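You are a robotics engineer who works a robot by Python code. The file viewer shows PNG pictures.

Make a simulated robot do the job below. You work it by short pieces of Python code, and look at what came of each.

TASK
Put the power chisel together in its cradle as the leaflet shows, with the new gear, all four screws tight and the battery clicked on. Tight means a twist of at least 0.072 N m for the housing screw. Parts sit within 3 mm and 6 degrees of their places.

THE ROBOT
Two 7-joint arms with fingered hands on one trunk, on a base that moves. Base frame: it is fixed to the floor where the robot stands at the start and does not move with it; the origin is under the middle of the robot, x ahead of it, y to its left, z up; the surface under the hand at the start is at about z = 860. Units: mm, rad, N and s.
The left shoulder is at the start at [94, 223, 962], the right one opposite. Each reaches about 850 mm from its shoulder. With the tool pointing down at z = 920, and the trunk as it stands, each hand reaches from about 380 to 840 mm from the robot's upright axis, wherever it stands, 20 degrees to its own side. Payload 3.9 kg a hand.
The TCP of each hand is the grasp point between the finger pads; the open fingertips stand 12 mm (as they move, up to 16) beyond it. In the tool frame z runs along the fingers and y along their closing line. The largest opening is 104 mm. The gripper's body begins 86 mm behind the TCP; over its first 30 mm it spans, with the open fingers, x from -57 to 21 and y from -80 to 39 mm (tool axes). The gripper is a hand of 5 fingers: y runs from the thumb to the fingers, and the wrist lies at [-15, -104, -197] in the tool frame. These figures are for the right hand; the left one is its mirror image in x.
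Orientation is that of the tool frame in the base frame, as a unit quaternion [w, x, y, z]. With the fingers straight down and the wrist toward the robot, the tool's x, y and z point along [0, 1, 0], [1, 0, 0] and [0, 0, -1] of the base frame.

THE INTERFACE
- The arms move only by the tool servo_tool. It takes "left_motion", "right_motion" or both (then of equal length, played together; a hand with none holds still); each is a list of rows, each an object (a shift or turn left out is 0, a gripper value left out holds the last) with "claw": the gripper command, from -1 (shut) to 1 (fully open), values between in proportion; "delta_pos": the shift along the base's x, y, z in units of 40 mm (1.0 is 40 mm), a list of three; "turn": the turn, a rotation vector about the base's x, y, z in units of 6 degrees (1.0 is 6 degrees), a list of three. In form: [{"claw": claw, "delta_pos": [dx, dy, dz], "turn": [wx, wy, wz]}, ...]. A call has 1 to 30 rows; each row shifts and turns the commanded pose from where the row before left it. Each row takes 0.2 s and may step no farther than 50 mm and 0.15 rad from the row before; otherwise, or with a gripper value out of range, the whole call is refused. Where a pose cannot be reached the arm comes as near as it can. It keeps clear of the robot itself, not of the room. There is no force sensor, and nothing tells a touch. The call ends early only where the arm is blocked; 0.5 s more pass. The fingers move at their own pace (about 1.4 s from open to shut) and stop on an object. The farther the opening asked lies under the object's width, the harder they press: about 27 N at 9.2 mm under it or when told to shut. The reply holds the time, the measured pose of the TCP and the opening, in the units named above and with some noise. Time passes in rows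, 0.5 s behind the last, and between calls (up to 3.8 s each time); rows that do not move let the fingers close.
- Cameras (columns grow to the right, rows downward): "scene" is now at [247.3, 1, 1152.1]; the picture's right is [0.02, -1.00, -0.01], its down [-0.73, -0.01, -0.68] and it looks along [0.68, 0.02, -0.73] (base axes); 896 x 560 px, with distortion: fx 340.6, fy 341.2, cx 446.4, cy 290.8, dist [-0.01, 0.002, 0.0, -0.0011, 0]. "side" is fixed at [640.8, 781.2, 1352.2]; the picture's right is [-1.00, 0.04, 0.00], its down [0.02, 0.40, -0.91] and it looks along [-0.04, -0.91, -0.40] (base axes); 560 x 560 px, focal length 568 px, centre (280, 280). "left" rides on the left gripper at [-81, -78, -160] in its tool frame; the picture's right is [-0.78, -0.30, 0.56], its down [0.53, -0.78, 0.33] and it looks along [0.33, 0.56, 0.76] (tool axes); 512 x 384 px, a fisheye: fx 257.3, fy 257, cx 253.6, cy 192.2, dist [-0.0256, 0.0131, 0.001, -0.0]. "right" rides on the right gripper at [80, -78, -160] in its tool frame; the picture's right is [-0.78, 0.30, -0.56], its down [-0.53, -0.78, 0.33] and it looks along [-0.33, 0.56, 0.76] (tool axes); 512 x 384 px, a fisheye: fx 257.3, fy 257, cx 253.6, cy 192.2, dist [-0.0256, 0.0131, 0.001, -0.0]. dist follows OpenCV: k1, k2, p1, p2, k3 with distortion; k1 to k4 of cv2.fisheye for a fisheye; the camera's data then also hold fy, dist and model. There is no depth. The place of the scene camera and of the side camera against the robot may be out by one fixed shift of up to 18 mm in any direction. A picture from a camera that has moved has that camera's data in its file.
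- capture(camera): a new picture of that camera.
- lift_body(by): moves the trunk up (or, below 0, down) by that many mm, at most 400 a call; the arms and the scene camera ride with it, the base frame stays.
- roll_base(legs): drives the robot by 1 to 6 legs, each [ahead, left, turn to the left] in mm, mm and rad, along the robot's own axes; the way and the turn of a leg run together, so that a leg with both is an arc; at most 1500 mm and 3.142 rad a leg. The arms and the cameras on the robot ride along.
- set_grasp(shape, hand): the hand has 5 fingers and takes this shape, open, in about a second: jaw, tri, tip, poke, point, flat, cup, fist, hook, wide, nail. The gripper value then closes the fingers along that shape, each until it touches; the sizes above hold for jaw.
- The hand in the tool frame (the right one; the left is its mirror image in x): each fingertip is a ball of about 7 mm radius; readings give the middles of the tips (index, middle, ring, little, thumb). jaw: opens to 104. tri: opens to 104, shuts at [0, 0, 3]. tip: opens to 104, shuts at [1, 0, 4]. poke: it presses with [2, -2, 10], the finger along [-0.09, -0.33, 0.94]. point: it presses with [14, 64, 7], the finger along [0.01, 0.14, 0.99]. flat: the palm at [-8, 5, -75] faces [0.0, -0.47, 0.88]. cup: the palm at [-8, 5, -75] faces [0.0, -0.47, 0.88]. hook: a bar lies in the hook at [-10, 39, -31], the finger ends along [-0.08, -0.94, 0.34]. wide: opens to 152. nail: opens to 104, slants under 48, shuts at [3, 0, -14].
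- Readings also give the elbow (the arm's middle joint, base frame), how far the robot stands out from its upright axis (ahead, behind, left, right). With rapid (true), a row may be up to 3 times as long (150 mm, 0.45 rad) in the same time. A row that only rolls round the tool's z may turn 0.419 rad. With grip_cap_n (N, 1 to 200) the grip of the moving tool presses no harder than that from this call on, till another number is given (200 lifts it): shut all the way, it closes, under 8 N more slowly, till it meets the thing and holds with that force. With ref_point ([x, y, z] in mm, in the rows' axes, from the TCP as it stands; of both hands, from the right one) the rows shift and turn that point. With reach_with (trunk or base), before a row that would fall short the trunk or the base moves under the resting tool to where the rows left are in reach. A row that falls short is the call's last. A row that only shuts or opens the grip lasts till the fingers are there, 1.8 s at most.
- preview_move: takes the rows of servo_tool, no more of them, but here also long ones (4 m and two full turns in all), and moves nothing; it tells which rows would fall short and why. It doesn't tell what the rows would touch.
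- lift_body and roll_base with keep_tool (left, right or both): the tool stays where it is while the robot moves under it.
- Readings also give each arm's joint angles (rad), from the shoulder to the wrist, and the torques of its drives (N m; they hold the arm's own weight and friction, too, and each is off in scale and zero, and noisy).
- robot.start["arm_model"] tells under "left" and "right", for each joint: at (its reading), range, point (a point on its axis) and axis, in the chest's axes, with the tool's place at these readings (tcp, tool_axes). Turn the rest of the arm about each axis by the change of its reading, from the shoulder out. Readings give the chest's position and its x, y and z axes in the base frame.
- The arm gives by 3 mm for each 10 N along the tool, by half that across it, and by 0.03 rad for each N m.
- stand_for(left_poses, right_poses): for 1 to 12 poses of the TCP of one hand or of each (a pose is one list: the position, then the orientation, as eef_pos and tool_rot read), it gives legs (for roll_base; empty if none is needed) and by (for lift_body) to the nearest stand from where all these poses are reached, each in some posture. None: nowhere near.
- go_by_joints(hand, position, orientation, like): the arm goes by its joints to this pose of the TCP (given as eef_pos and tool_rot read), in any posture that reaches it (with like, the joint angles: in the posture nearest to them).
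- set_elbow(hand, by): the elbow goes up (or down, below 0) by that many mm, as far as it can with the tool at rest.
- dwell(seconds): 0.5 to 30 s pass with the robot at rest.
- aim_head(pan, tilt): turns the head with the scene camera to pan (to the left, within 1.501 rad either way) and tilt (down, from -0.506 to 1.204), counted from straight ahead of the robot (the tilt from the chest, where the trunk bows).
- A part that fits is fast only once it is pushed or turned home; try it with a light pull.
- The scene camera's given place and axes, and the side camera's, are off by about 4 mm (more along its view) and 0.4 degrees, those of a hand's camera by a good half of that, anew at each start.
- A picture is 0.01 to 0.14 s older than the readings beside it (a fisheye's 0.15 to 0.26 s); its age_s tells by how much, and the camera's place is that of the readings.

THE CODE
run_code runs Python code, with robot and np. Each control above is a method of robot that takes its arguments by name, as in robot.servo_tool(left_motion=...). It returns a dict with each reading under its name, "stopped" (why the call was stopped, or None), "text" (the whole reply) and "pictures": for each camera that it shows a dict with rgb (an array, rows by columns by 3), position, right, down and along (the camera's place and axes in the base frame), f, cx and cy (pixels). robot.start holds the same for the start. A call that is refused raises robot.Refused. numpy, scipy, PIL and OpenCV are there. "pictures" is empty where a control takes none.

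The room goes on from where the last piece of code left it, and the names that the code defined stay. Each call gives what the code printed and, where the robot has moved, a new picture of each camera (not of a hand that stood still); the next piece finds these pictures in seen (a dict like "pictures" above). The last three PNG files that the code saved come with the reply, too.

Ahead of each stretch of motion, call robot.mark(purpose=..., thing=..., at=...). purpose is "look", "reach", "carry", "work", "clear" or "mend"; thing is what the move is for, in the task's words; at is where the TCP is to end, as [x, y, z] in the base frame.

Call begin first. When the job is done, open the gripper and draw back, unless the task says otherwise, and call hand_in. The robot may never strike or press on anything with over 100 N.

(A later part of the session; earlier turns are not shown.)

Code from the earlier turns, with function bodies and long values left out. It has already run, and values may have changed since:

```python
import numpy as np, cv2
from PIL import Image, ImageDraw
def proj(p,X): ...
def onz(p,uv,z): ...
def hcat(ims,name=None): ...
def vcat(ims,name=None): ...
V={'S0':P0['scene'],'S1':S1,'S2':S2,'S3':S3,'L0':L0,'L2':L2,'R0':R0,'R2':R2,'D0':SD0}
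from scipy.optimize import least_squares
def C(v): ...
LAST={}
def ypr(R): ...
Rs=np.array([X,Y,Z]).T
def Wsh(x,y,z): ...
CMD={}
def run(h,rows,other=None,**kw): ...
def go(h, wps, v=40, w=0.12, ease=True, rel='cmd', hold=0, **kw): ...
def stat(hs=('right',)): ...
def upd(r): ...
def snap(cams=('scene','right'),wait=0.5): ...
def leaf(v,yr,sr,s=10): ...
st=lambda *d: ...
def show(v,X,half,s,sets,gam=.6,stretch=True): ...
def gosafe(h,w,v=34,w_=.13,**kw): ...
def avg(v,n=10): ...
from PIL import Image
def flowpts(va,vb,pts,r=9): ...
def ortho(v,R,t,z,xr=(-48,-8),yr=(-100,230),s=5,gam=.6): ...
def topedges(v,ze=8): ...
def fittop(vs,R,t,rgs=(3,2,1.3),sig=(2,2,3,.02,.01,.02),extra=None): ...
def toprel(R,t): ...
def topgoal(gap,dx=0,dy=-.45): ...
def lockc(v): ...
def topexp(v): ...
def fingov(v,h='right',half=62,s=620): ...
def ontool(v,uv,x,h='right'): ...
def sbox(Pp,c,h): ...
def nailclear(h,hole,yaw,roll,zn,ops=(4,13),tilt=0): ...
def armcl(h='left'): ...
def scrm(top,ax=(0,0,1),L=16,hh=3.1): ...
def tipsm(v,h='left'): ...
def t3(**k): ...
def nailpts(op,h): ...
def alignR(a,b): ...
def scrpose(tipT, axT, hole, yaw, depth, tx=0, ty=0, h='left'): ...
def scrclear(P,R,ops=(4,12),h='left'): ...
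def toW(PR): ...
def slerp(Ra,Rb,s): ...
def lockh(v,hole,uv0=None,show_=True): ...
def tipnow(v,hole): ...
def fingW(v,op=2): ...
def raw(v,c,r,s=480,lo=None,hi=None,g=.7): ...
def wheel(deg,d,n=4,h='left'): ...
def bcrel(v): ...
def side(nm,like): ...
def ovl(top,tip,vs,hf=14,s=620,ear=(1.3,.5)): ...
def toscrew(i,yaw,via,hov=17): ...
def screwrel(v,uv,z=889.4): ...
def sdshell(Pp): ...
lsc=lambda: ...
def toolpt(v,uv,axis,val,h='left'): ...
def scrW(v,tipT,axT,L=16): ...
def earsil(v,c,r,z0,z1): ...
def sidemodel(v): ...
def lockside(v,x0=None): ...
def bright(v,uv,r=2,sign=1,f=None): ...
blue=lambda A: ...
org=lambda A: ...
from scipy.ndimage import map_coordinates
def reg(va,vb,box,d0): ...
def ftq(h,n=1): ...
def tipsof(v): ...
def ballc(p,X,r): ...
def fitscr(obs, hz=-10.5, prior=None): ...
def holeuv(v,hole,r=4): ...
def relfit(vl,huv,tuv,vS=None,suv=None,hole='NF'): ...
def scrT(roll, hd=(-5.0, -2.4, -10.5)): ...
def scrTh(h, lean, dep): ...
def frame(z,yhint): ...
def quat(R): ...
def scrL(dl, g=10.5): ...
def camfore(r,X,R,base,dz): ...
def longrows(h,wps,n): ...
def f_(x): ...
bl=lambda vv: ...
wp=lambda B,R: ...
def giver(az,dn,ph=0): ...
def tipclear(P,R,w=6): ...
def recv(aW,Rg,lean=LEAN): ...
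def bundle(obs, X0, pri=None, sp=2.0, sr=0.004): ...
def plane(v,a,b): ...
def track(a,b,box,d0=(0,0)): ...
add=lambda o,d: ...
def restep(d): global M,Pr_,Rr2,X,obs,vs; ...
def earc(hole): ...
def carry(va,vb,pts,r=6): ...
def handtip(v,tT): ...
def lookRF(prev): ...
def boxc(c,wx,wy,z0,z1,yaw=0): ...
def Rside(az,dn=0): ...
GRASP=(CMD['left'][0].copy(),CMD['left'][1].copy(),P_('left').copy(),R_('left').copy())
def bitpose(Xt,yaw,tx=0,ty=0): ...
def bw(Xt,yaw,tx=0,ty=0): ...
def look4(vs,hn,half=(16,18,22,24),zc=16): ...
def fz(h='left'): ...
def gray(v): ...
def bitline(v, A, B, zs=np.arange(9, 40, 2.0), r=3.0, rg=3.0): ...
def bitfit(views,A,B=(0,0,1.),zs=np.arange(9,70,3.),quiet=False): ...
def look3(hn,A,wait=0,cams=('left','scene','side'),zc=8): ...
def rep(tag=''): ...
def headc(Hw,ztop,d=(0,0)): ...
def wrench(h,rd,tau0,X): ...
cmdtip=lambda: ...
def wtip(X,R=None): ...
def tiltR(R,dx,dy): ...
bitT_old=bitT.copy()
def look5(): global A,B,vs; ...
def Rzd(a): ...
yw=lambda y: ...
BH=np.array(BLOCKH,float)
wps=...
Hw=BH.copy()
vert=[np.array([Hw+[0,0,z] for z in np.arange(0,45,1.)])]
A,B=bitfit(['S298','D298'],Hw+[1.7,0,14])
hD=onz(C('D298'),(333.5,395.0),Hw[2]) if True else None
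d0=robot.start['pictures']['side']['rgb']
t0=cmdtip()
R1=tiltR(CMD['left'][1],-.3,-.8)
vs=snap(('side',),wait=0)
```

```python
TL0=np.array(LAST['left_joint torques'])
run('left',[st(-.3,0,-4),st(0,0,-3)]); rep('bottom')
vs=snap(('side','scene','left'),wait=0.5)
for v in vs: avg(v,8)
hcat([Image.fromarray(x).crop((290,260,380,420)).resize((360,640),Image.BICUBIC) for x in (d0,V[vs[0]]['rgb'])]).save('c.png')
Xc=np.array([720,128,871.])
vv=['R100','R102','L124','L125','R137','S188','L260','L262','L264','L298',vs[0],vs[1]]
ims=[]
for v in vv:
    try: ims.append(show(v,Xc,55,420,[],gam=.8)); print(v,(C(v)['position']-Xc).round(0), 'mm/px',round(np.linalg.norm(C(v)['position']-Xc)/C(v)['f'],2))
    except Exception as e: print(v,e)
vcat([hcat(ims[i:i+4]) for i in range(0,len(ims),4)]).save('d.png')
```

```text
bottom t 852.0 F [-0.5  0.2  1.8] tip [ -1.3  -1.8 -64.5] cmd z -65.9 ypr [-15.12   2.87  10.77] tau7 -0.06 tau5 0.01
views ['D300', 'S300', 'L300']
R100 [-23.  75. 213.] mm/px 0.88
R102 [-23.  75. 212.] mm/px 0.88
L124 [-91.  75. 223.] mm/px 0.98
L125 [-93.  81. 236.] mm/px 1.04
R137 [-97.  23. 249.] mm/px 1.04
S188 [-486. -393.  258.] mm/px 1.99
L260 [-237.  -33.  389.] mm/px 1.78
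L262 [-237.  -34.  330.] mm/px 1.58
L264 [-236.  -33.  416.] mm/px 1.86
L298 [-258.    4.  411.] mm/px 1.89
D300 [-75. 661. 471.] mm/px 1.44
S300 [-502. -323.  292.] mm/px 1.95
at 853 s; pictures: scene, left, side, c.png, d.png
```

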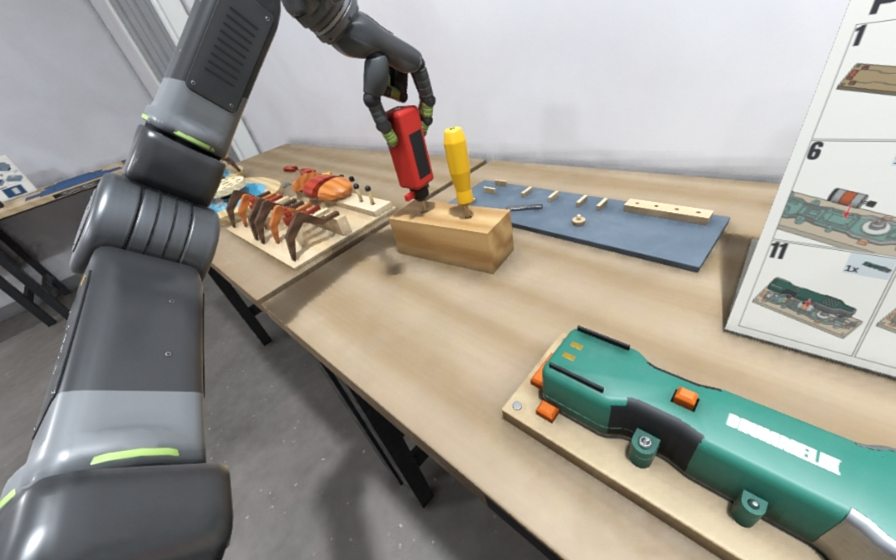

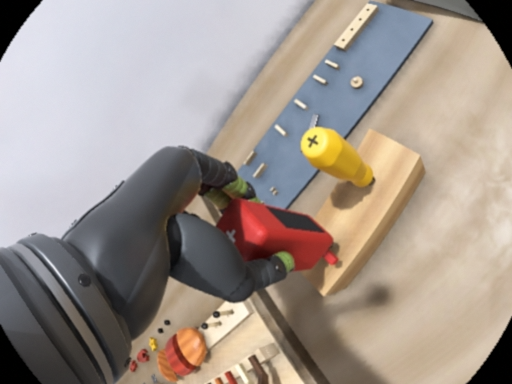

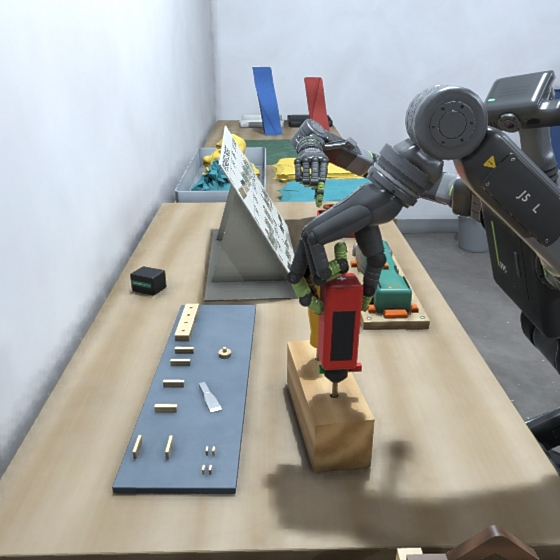

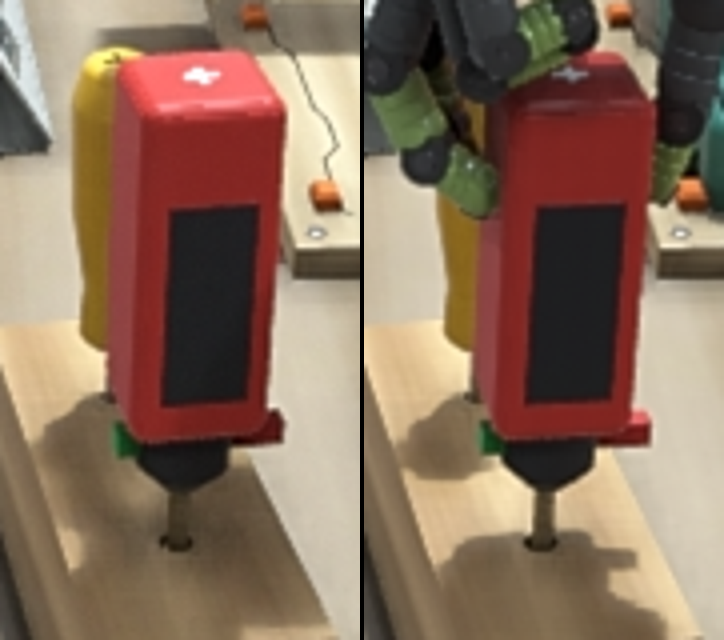

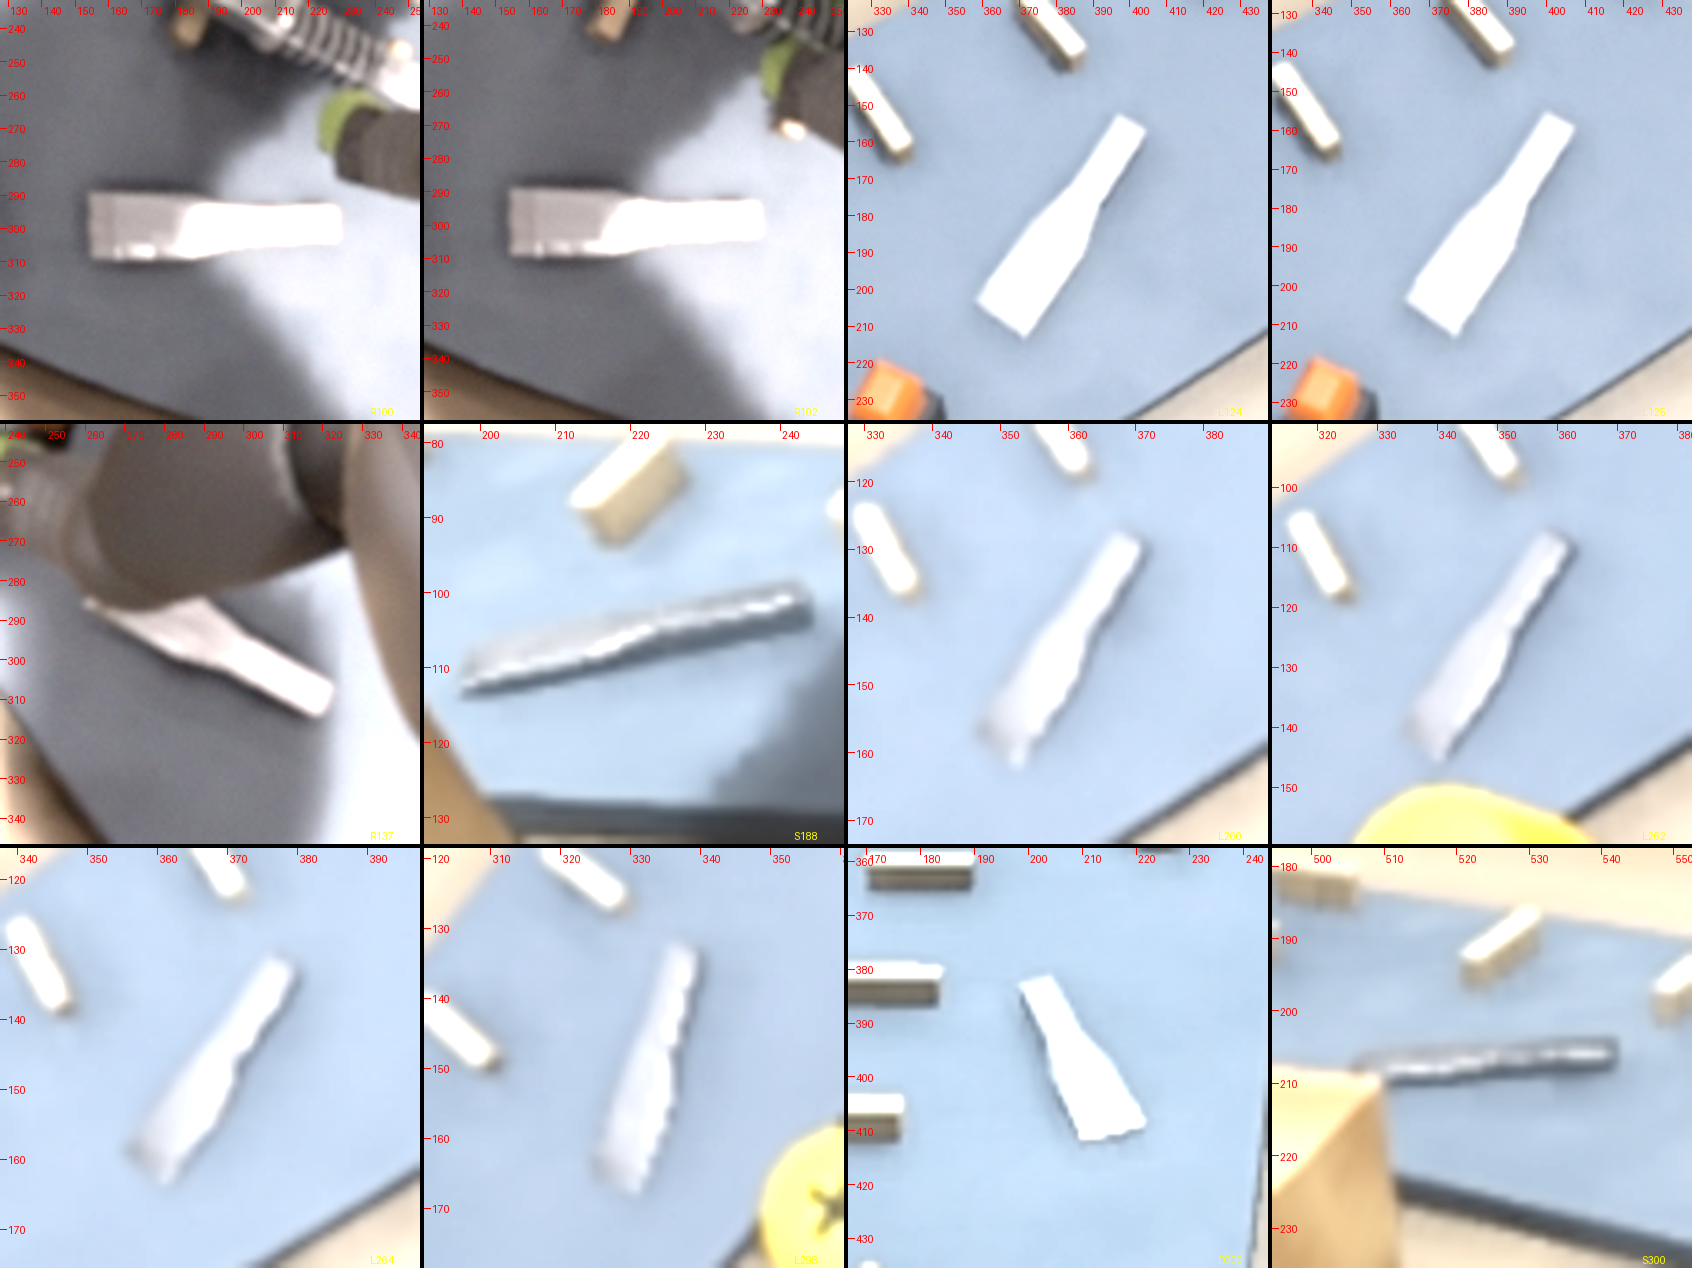

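```python
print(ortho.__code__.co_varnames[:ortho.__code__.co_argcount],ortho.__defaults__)
I3=np.eye(3); Z3=np.zeros(3)
ims=[ortho(v,I3,Z3,873.5,(690,760),(85,175),7) for v in ('R100','L124','L125','D300')]
hcat([i if isinstance(i,Image.Image) else Image.fromarray(i) for i in ims]).save('c.png')
print([ (k,(C(k)['position']).round(0)) for k in V if k[0] in 'R' and int(''.join(ch for ch in k[1:] if ch.isdigit()) or 0)>=278][:3])
im=leaf('S14',(-205,-625),(-55,-150),s=4)
(im if isinstance(im,Image.Image) else Image.fromarray(im)).save('d.png')
```

```text
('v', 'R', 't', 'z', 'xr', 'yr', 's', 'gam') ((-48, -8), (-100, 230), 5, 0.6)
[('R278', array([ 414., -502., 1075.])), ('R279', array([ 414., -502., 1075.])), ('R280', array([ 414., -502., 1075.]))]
at 853 s; pictures: d.png
```

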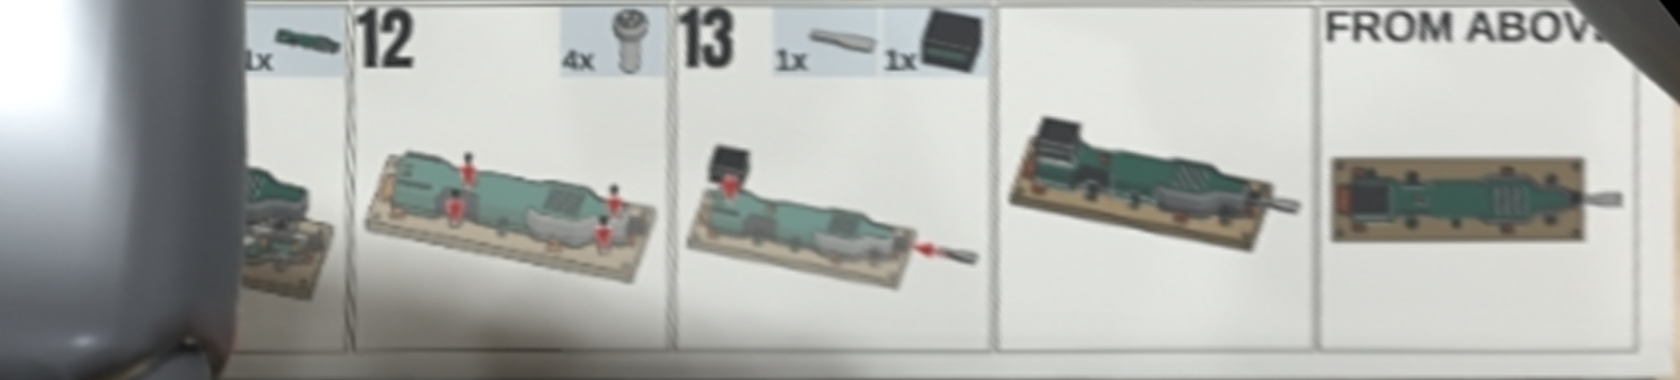

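```python
ims=[ortho(v,I3,Z3,873.5,(690,760),(85,175),7) for v in ('R100','L124','L125','D300')]
ims=[i if isinstance(i,Image.Image) else Image.fromarray(i) for i in ims]; print(ims[0].size)
vcat([hcat(ims[:2]),hcat(ims[2:])]).save('c.png')
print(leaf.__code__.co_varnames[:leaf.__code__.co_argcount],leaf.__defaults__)
# which views see the leaflet's last pictures closest
Xl=np.array([580,-500,895.]); cand=[]
for k in V:
    try:
        p=C(k); uv=proj(p,Xl); h_,w_=p['rgb'].shape[:2]; d=np.linalg.norm(p['position']-Xl)
        if 20<uv[0]<w_-20 and 20<uv[1]<h_-20 and (Xl-p['position'])@p['along']>0: cand.append((round(d/p['f'],2),k))
    except Exception as e: pass
print(sorted(cand)[:30])
```

```text
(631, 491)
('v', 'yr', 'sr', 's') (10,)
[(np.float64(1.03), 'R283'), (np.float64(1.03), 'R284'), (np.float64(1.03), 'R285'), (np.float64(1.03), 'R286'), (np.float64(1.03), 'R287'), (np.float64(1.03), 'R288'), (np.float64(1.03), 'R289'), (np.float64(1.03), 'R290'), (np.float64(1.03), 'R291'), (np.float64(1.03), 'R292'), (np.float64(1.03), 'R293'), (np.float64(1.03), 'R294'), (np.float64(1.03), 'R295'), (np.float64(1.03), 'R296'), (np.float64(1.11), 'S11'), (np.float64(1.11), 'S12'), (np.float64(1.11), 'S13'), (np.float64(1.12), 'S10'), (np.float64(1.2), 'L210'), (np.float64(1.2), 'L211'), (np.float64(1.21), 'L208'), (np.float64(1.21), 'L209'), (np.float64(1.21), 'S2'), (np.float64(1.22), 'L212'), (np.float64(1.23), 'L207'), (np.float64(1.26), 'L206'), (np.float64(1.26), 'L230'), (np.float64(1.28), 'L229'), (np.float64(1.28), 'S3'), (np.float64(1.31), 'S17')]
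at 853 s; pictures: c.png
```

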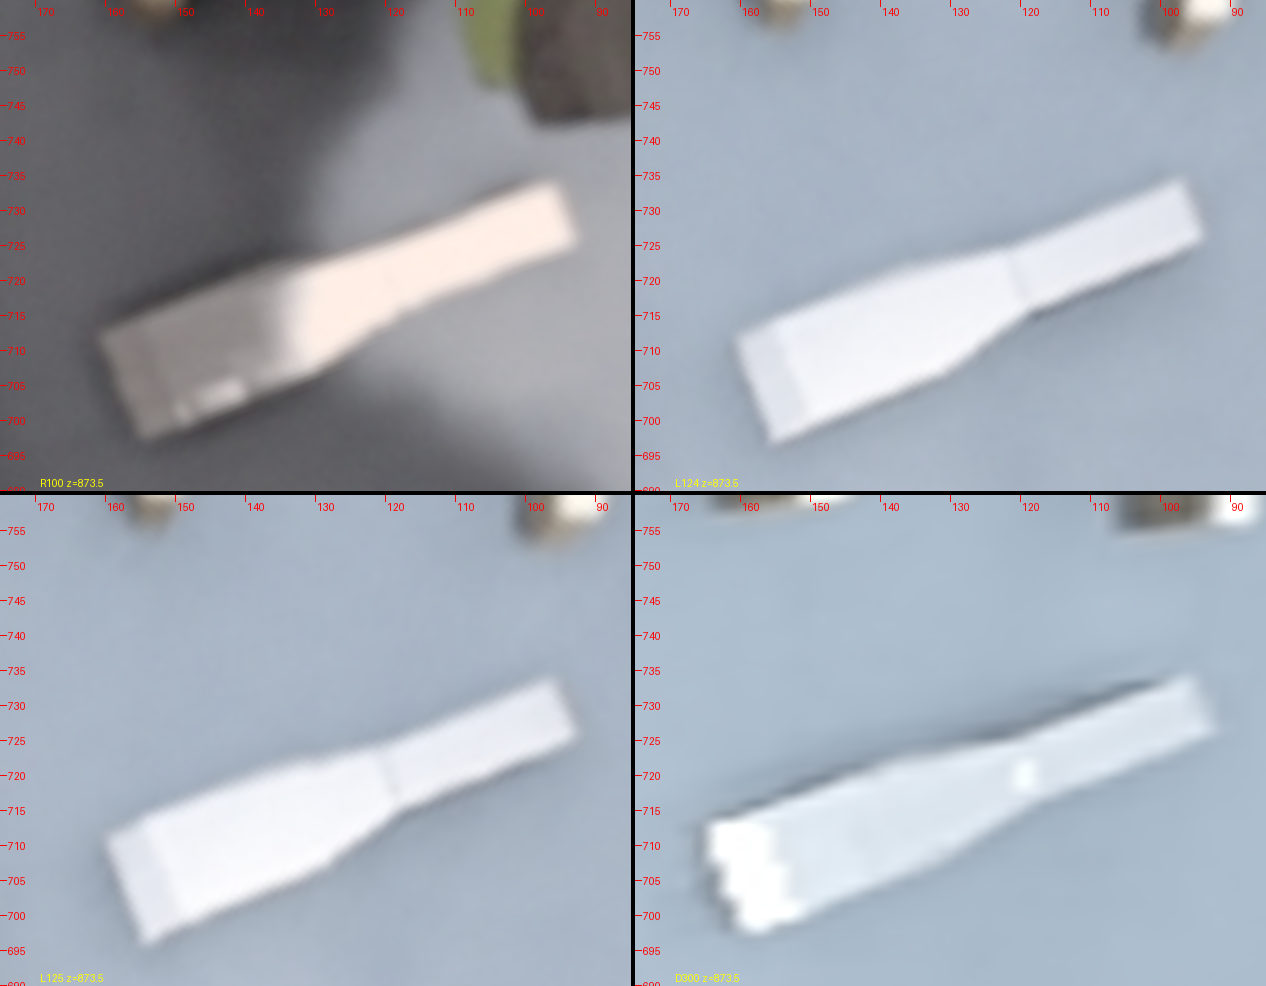

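```python
Xn=Wsh(-.5,-107.6,25.7); print(Xn, Rs.round(4))
cand=[]
for k in V:
    try:
        p=C(k); uv=proj(p,Xn); h_,w_=p['rgb'].shape[:2]; dd=p['position']-Xn; d=np.linalg.norm(dd)
        n=int(''.join(ch for ch in k[1:] if ch.isdigit()) or 0)
        if n>=104 and 20<uv[0]<w_-20 and 20<uv[1]<h_-20 and -dd@p['along']>0 and dd[1]<0: cand.append((round(d/p['f']/(-dd[1]/d),2),k,dd.round(0)))
    except Exception as e: pass
cand.sort(key=lambda x:x[0])
for c in cand[:40]: print(c)
```

```text
[ 399.9  -427.05  903.7 ] [[ 1.    0.02  0.  ]
 [-0.02  1.    0.  ]
 [ 0.    0.    1.  ]]
(np.float64(1.36), 'R283', array([  20., -180.,  173.]))
(np.float64(1.36), 'R284', array([  20., -181.,  174.]))
(np.float64(1.36), 'R285', array([  20., -181.,  174.]))
(np.float64(1.36), 'R286', array([  20., -181.,  174.]))
(np.float64(1.36), 'R287', array([  20., -181.,  174.]))
(np.float64(1.36), 'R288', array([  20., -181.,  174.]))
(np.float64(1.36), 'R289', array([  20., -181.,  174.]))
(np.float64(1.36), 'R290', array([  20., -181.,  174.]))
(np.float64(1.36), 'R291', array([  20., -181.,  174.]))
(np.float64(1.36), 'R292', array([  20., -181.,  174.]))
(np.float64(1.36), 'R293', array([  20., -181.,  174.]))
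(np.float64(1.36), 'R294', array([  20., -181.,  174.]))
(np.float64(1.36), 'R295', array([  20., -181.,  174.]))
(np.float64(1.36), 'R296', array([  20., -180.,  174.]))
(np.float64(1.79), 'R265', array([ 14., -76., 170.]))
(np.float64(1.79), 'R266', array([ 14., -76., 170.]))
(np.float64(1.79), 'R271', array([ 14., -76., 170.]))
(np.float64(1.8), 'R269', array([ 13., -76., 170.]))
(np.float64(1.8), 'R270', array([ 13., -76., 171.]))
(np.float64(1.81), 'R280', array([ 14., -75., 171.]))
(np.float64(1.82), 'R278', array([ 14., -75., 171.]))
(np.float64(1.82), 'R279', array([ 14., -75., 171.]))
(np.float64(1.82), 'R281', array([ 14., -75., 171.]))
(np.float64(1.82), 'R282', array([ 13., -75., 172.]))
(np.float64(1.84), 'R260', array([ 14., -73., 170.]))
(np.float64(1.84), 'R263', array([ 14., -73., 170.]))
(np.float64(1.85), 'R259', array([ 14., -73., 171.]))
(np.float64(1.85), 'R264', array([ 14., -73., 171.]))
(np.float64(147.74), 'R126', array([-64.,  -2., 280.]))
(np.float64(160.03), 'R131', array([-64.,  -2., 279.]))
(np.float64(169.49), 'R135', array([-64.,  -2., 280.]))
(np.float64(173.76), 'R127', array([-64.,  -2., 280.]))
(np.float64(203.69), 'R128', array([-64.,  -2., 279.]))
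(np.float64(205.72), 'R130', array([-64.,  -2., 279.]))
(np.float64(205.75), 'R132', array([-64.,  -2., 279.]))
(np.float64(206.22), 'R134', array([-64.,  -2., 279.]))
(np.float64(206.51), 'R129', array([-64.,  -2., 279.]))
(np.float64(228.9), 'R133', array([-64.,  -1., 279.]))
at 853 s; pictures: none, as the robot has not moved
```

```python
vs=snap(('right',),wait=0); avg(vs[0],24); lockc(vs[0]); vR=vs[0]
def hbox(Y0=-107.6,Y1=-89.6,X0=-.5,Z0=25.7,w=16,h=13.5):
    c=[]
    for Y in (Y0,Y1):
        for s in(1,-1):
            c.append([Wsh(X0+s*w/2,Y,Z0+z) for z in np.linspace(-h/2,h/2,14)]); c.append([Wsh(X0+x,Y,Z0+s*h/2) for x in np.linspace(-w/2,w/2,16)])
    return [np.array(x) for x in c]
def enh(v,X,half,s,lo,hi,sets=()):
    p=C(v); uv=proj(p,np.array(X,float)); r=int(np.ceil(half*p['f']/np.linalg.norm(p['position']-X))); u0,v0=int(uv[0])-r,int(uv[1])-r
    a=V[v].get('f32',V[v]['rgb']).astype(np.float32)[v0:v0+2*r,u0:u0+2*r]; import cv2
    a=cv2.resize(a,(s,s),interpolation=cv2.INTER_CUBIC); a=np.clip((a-lo)/(hi-lo),0,1); im=Image.fromarray((255*a).astype(np.uint8)); d=ImageDraw.Draw(im); k=s/(2*r)
    for col,curves in sets:
        for cv in curves:
            for x in (proj(p,np.array(cv))-[u0,v0]+.5)*k: d.point((x[0],x[1]),fill=col); d.point((x[0]+1,x[1]),fill=col)
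    for x in range((u0//10+1)*10,u0+2*r,10): d.line([((x-u0+.5)*k,0),((x-u0+.5)*k,6)],fill=(255,0,0)); d.text(((x-u0+.5)*k+2,5),str(x),fill=(255,0,0))
    for y in range((v0//10+1)*10,v0+2*r,10): d.line([(0,(y-v0+.5)*k),(6,(y-v0+.5)*k)],fill=(255,0,0)); d.text((8,(y-v0+.5)*k-5),str(y),fill=(255,0,0))
    d.text((s-50,s-14),v,fill=(255,255,0)); return im
hcat([enh(vR,Xn,24,620,10,90),enh(vR,Xn,24,620,10,90,[((255,0,0),hbox())]),enh('R271',Xn,24,620,10,90,[((255,0,0),hbox())])]).save('c.png')
ims=[]
for v in (vR,'S12'):
    im=leaf(v,(-375,-625),(-55,-150),s=7); ims.append(im if isinstance(im,Image.Image) else Image.fromarray(im))
vcat(ims).save('d.png')
```

```text
views ['R301']
R301 2 holes; px before [ 1.6 -0.1  1.6 -0.3] after [ 0.  0.  0. -0.]
[ 0.9  -0.09  0.77 -0.   -0.    0.  ]
at 853 s; pictures: c.png, d.png
```

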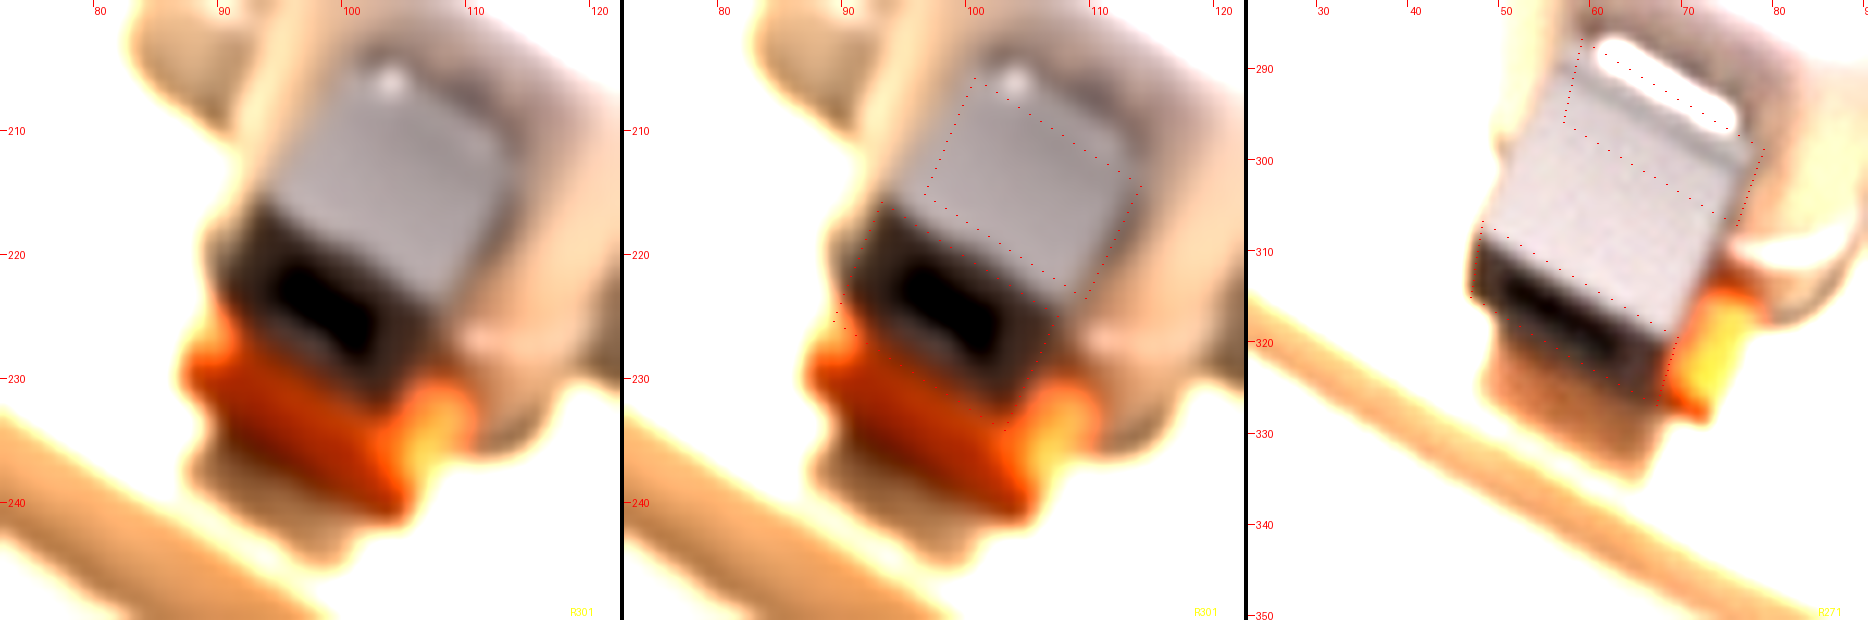

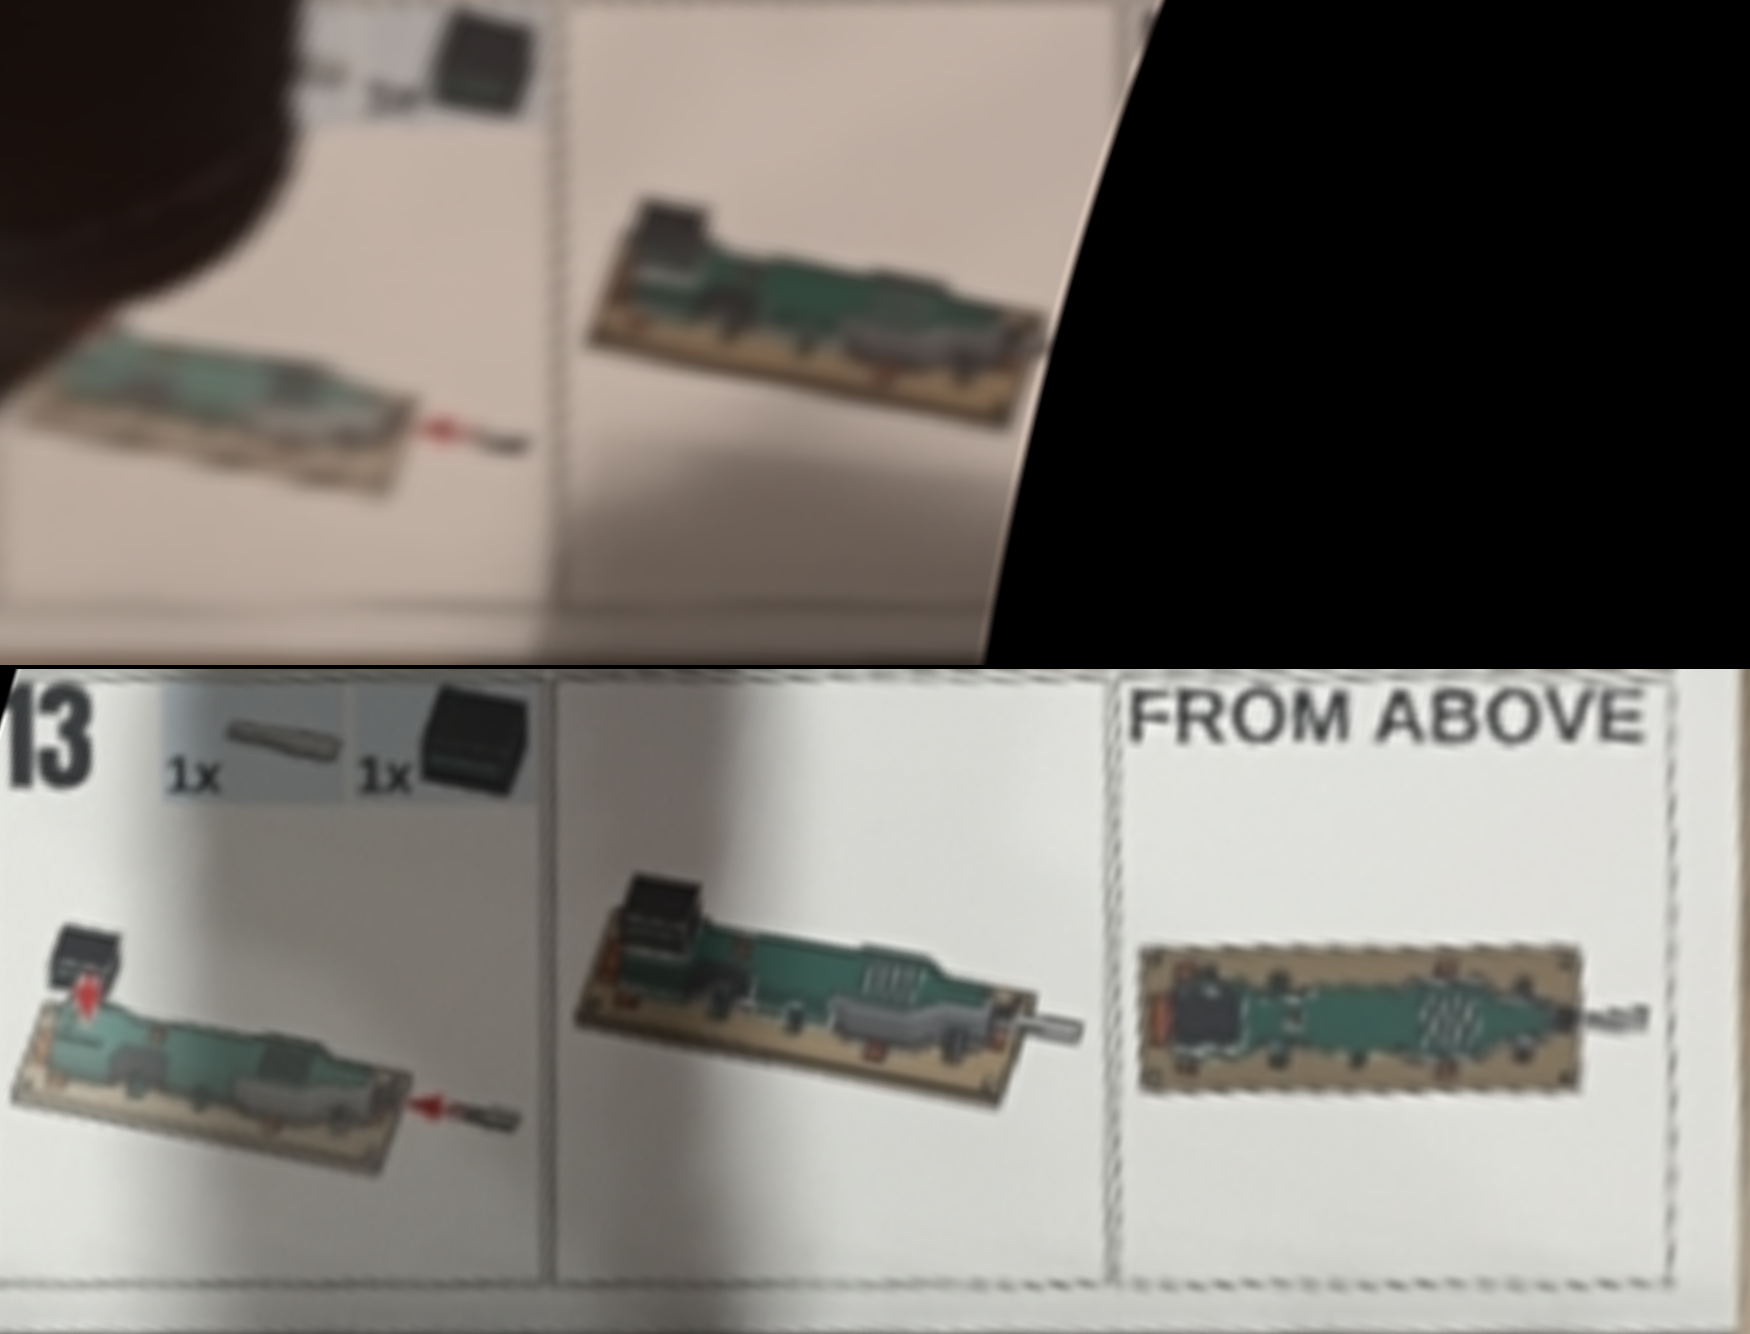

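```python
import cv2
def rect(v,O,ex,ey,xr,yr,s,lo=0,hi=255,g=1,step=5):
    xs=np.arange(xr[0],xr[1],1/s); ys=np.arange(yr[1],yr[0],-1/s); X=np.array(O)+xs[None,:,None]*np.array(ex)+ys[:,None,None]*np.array(ey)
    uv=proj(C(v),X.reshape(-1,3)).reshape(len(ys),len(xs),2).astype(np.float32); a=V[v].get('f32',V[v]['rgb']).astype(np.float32)
    a=cv2.remap(a,uv[...,0],uv[...,1],cv2.INTER_CUBIC); im=Image.fromarray((255*np.clip((a-lo)/(hi-lo),0,1)**g).astype(np.uint8)); d=ImageDraw.Draw(im)
    for x in range(int(np.ceil(xr[0]/step))*step,int(xr[1]),step): u=(x-xr[0])*s; d.line([(u,0),(u,6)],fill=(255,0,0)); d.text((u+2,5),str(x),fill=(255,0,0))
    for y in range(int(np.ceil(yr[0]/step))*step,int(yr[1]),step): u=(yr[1]-y)*s; d.line([(0,u),(6,u)],fill=(255,0,0)); d.text((8,u-5),str(y),fill=(255,0,0))
    d.text((im.size[0]-50,im.size[1]-14),v,fill=(255,255,0)); return im
ims=[rect(v,Wsh(0,-107.6,0),Rs[:,0],[0,0,1],(-13,13),(13,38),20,5,70) for v in (vR,'R293','R271')]
hcat(ims).save('c.png')
Xb=np.array([880,-310,875.]); cand=[]
for k in V:
    try:
        p=C(k); uv=proj(p,Xb); h_,w_=p['rgb'].shape[:2]; dd=p['position']-Xb; d=np.linalg.norm(dd)
        # not behind the leaflet
        t=(Xb[0]-690)/(Xb[0]-p['position'][0]); Xi=Xb+t*dd
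        if 15<uv[0]<w_-15 and 15<uv[1]<h_-15 and -dd@p['along']>0 and (Xi[1]>-200 or t>1 or t<0 or Xi[2]>1125): cand.append((round(d/p['f'],2),k,tuple(dd.round(0))))
    except Exception as e: pass
cand.sort(); sel=[]
for c in cand:
    if all(np.linalg.norm(np.array(c[2])-np.array(s_[2]))>45 for s_ in sel): sel.append(c)
print([(float(a),b,[int(x) for x in c]) for a,b,c in sel[:16]])
ims=[show(c[1],Xb,75,400,[],gam=.6) for c in sel[:12]]
vcat([hcat(ims[i:i+4]) for i in range(0,len(ims),4)]).save('d.png')
```

```text
[(1.24, 'L233', [-223, 162, 159]), (1.34, 'L204', [-222, 213, 158]), (1.34, 'L238', [-270, 172, 126]), (1.4, 'R23', [-179, 258, 176]), (1.52, 'L240', [-236, 253, 183]), (1.54, 'L244', [-294, 223, 147]), (1.58, 'R21', [-187, 322, 165]), (1.69, 'R44', [-274, 254, 225]), (1.78, 'R81', [-28, 411, 202]), (1.79, 'L187', [-329, 219, 234]), (1.8, 'R116', [-194, 362, 217]), (2.14, 'D0', [-235, 1099, 467]), (2.19, 'S81', [-573, 407, 254]), (2.24, 'R73', [-362, 395, 209]), (2.27, 'R100', [-183, 513, 209]), (2.44, 'R62', [-175, 569, 198])]
at 853 s; pictures: c.png, d.png
```

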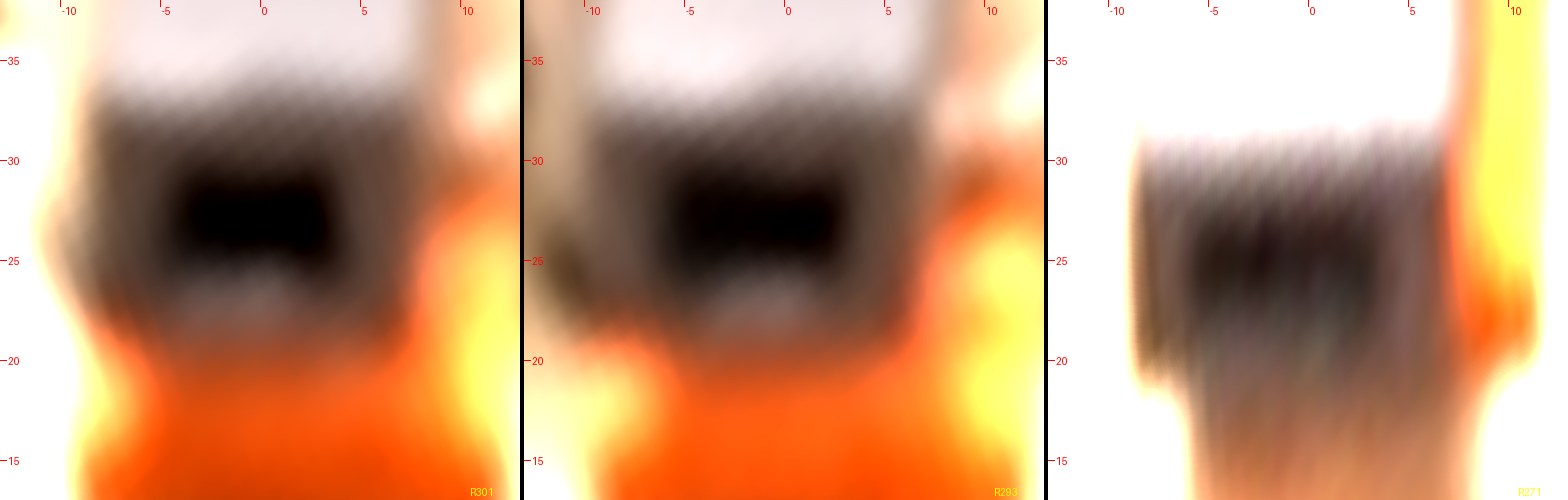

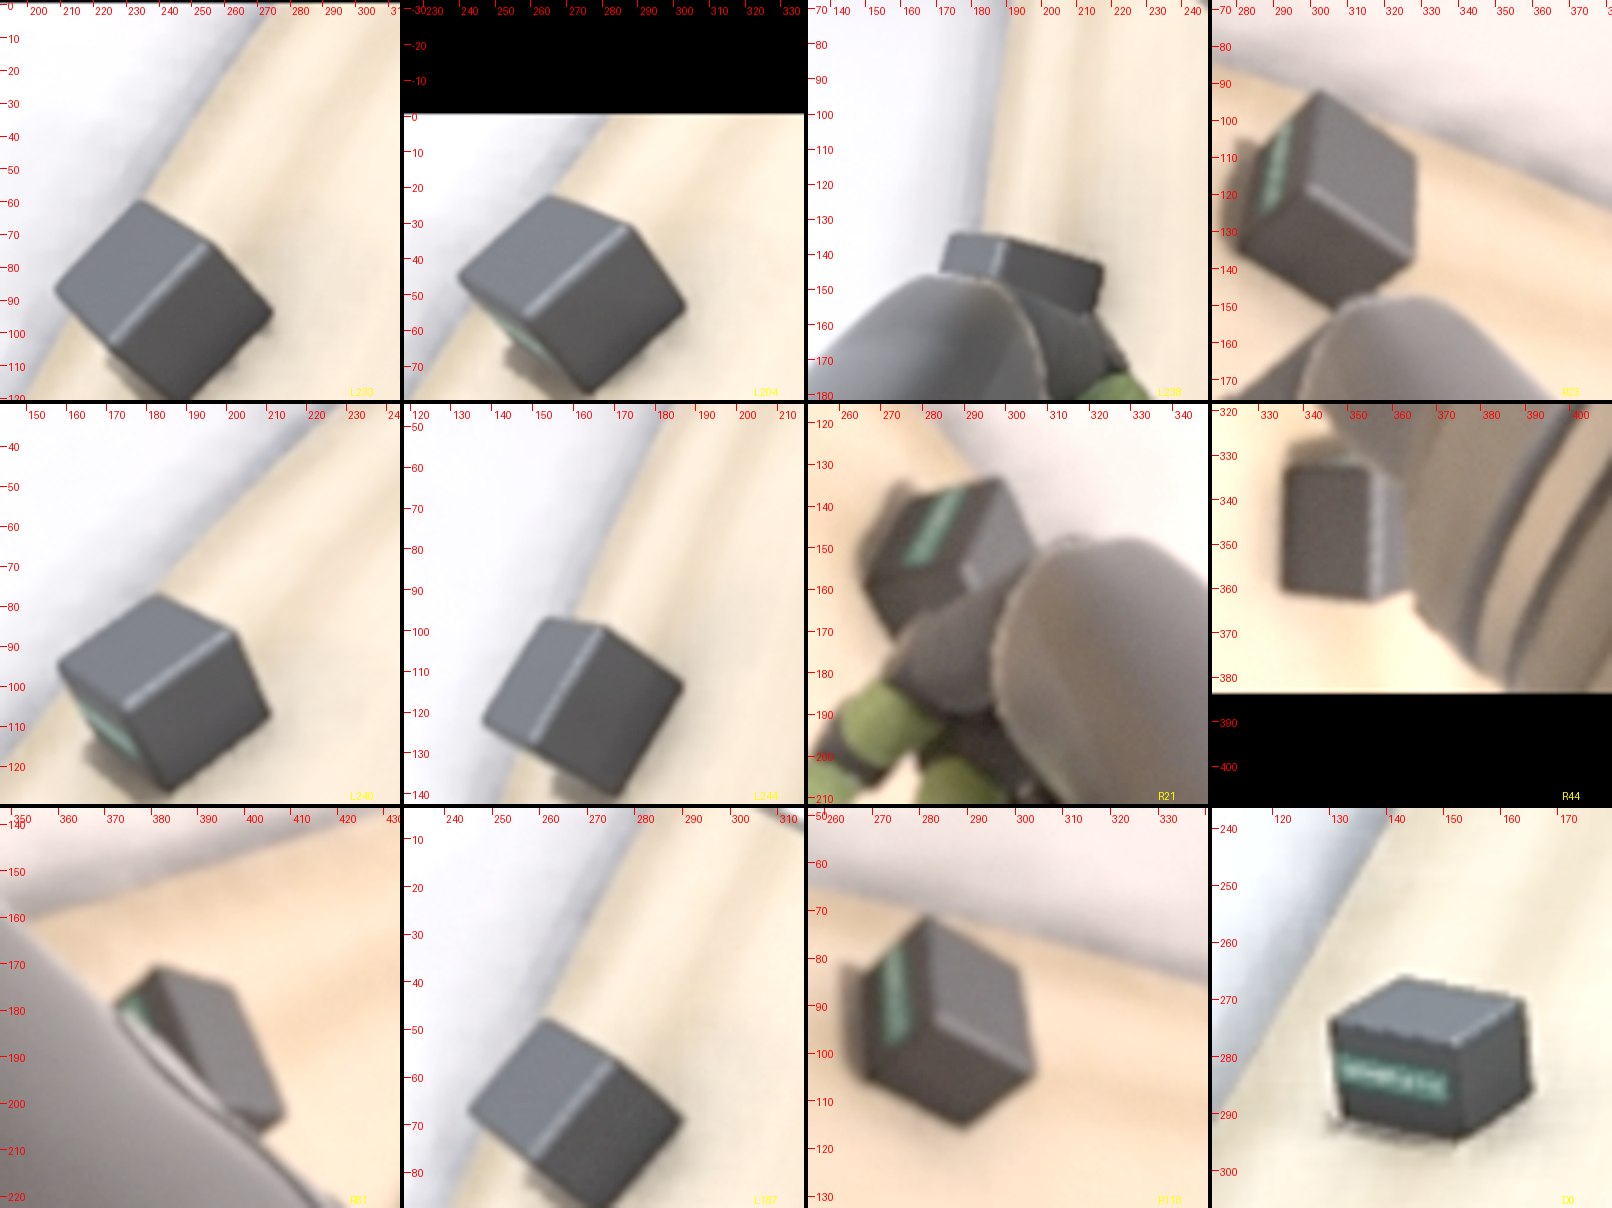

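```python
def bcorn(x):
    cx,cy,a,L,W,H=x; a=np.radians(a); e1=np.array([np.cos(a),np.sin(a),0]); e2=np.array([-np.sin(a),np.cos(a),0])
    return np.array([np.array([cx,cy,860.])+s1*L/2*e1+s2*W/2*e2+[0,0,z*H] for z in(0,1) for s1,s2 in((1,1),(-1,1),(-1,-1),(1,-1))])
pD=[onz(C('D0'),uv,898) for uv in((130,273.5),(152,278),(164,270),(143,266))]; print(np.array(pD).round(1))
from scipy.spatial import ConvexHull
def siledge(v,x,rg):
    p=C(v); c3=bcorn(x); uv=proj(p,c3); hull=list(ConvexHull(uv).vertices); im=V[v]['rgb'].astype(float).mean(2); out=[]; cen=uv.mean(0)
    for i,j in zip(hull,hull[1:]+hull[:1]):
        for t in np.linspace(.2,.8,7):
            X=c3[i]*(1-t)+c3[j]*t; q=proj(p,X); tg=proj(p,X+(c3[j]-c3[i])*.01)-q; tg/=np.linalg.norm(tg); n=np.array([-tg[1],tg[0]]); n*=np.sign(n@(q-cen))
            s=np.arange(-rg,rg,.1); pr=map_coordinates(im,[q[1]+s*n[1],q[0]+s*n[0]],order=3,mode='nearest'); g=np.gradient(pr); k=g.argmax()
            if g[k]>2.5 and 0<k<len(s)-1: out.append((i,j,t,q+n*s[k],n))
    return out
c0=np.mean(pD,0); e=pD[0]-pD[1]; xb=np.array([c0[0],c0[1],np.degrees(np.arctan2(e[1],e[0])),np.linalg.norm(e),np.linalg.norm(pD[2]-pD[1]),38]); print(xb.round(1))
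bv=['L233','L204','L240','L244','L187','R23','R116','D0']
sh_={v:np.zeros(2) for v in bv}
for rg in (7,4,2.5,2):
    ob={v:siledge(v,xb,rg) for v in bv}
    def fb(x):
        c3=bcorn(x[:6]); r=[]
        for k,v in enumerate(bv):
            X=np.array([c3[i]*(1-t)+c3[j]*t for i,j,t,_,_ in ob[v]]); q=proj(C(v),X)+x[6+2*k:8+2*k]
            r+=list(((q-np.array([o[3] for o in ob[v]]))*np.array([o[4] for o in ob[v]])).sum(1)/.3)
        return np.r_[r,x[6:]/.35]
    s=least_squares(fb,np.r_[xb,np.zeros(2*len(bv))],loss='cauchy'); xb=s.x[:6]; print(xb.round(2),np.median(abs(s.fun))*.3)
print(s.x[6:].round(1))
def bedges(c3):
    E=[(0,1),(1,2),(2,3),(3,0),(4,5),(5,6),(6,7),(7,4),(0,4),(1,5),(2,6),(3,7)]; return [np.linspace(c3[i],c3[j],25) for i,j in E]
Xb=np.r_[xb[:2],880]
ims=[show(v,Xb,55,440,[((255,0,0),bedges(bcorn(xb)))],gam=.6) for v in bv]
vcat([hcat(ims[i:i+4]) for i in range(0,len(ims),4)]).save('d.png')
```

```text
[[ 898.5 -253.5  898. ]
 [ 851.4 -229.4  898. ]
 [ 833.9 -268.5  898. ]
 [ 879.8 -291.5  898. ]]
[ 865.9 -260.7  -27.1   52.9   42.9   38. ]
[ 866.48 -260.73  -26.14   52.53   44.52   37.87] 0.13901596390145401
[ 866.47 -260.72  -26.1    52.56   44.5    37.83] 0.12676880962348355
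[ 866.48 -260.74  -26.19   52.6    44.55   37.8 ] 0.11865093432674592
[ 866.43 -260.72  -26.18   52.63   44.53   37.77] 0.11511820737139677
[-0.6 -0.3  0.1  0.5  0.5  1.2 -0.3 -0.  -0.3 -0.2 -1.2 -0.2 -0.1 -0.9  0.1 -0.3]
at 853 s; pictures: d.png
```

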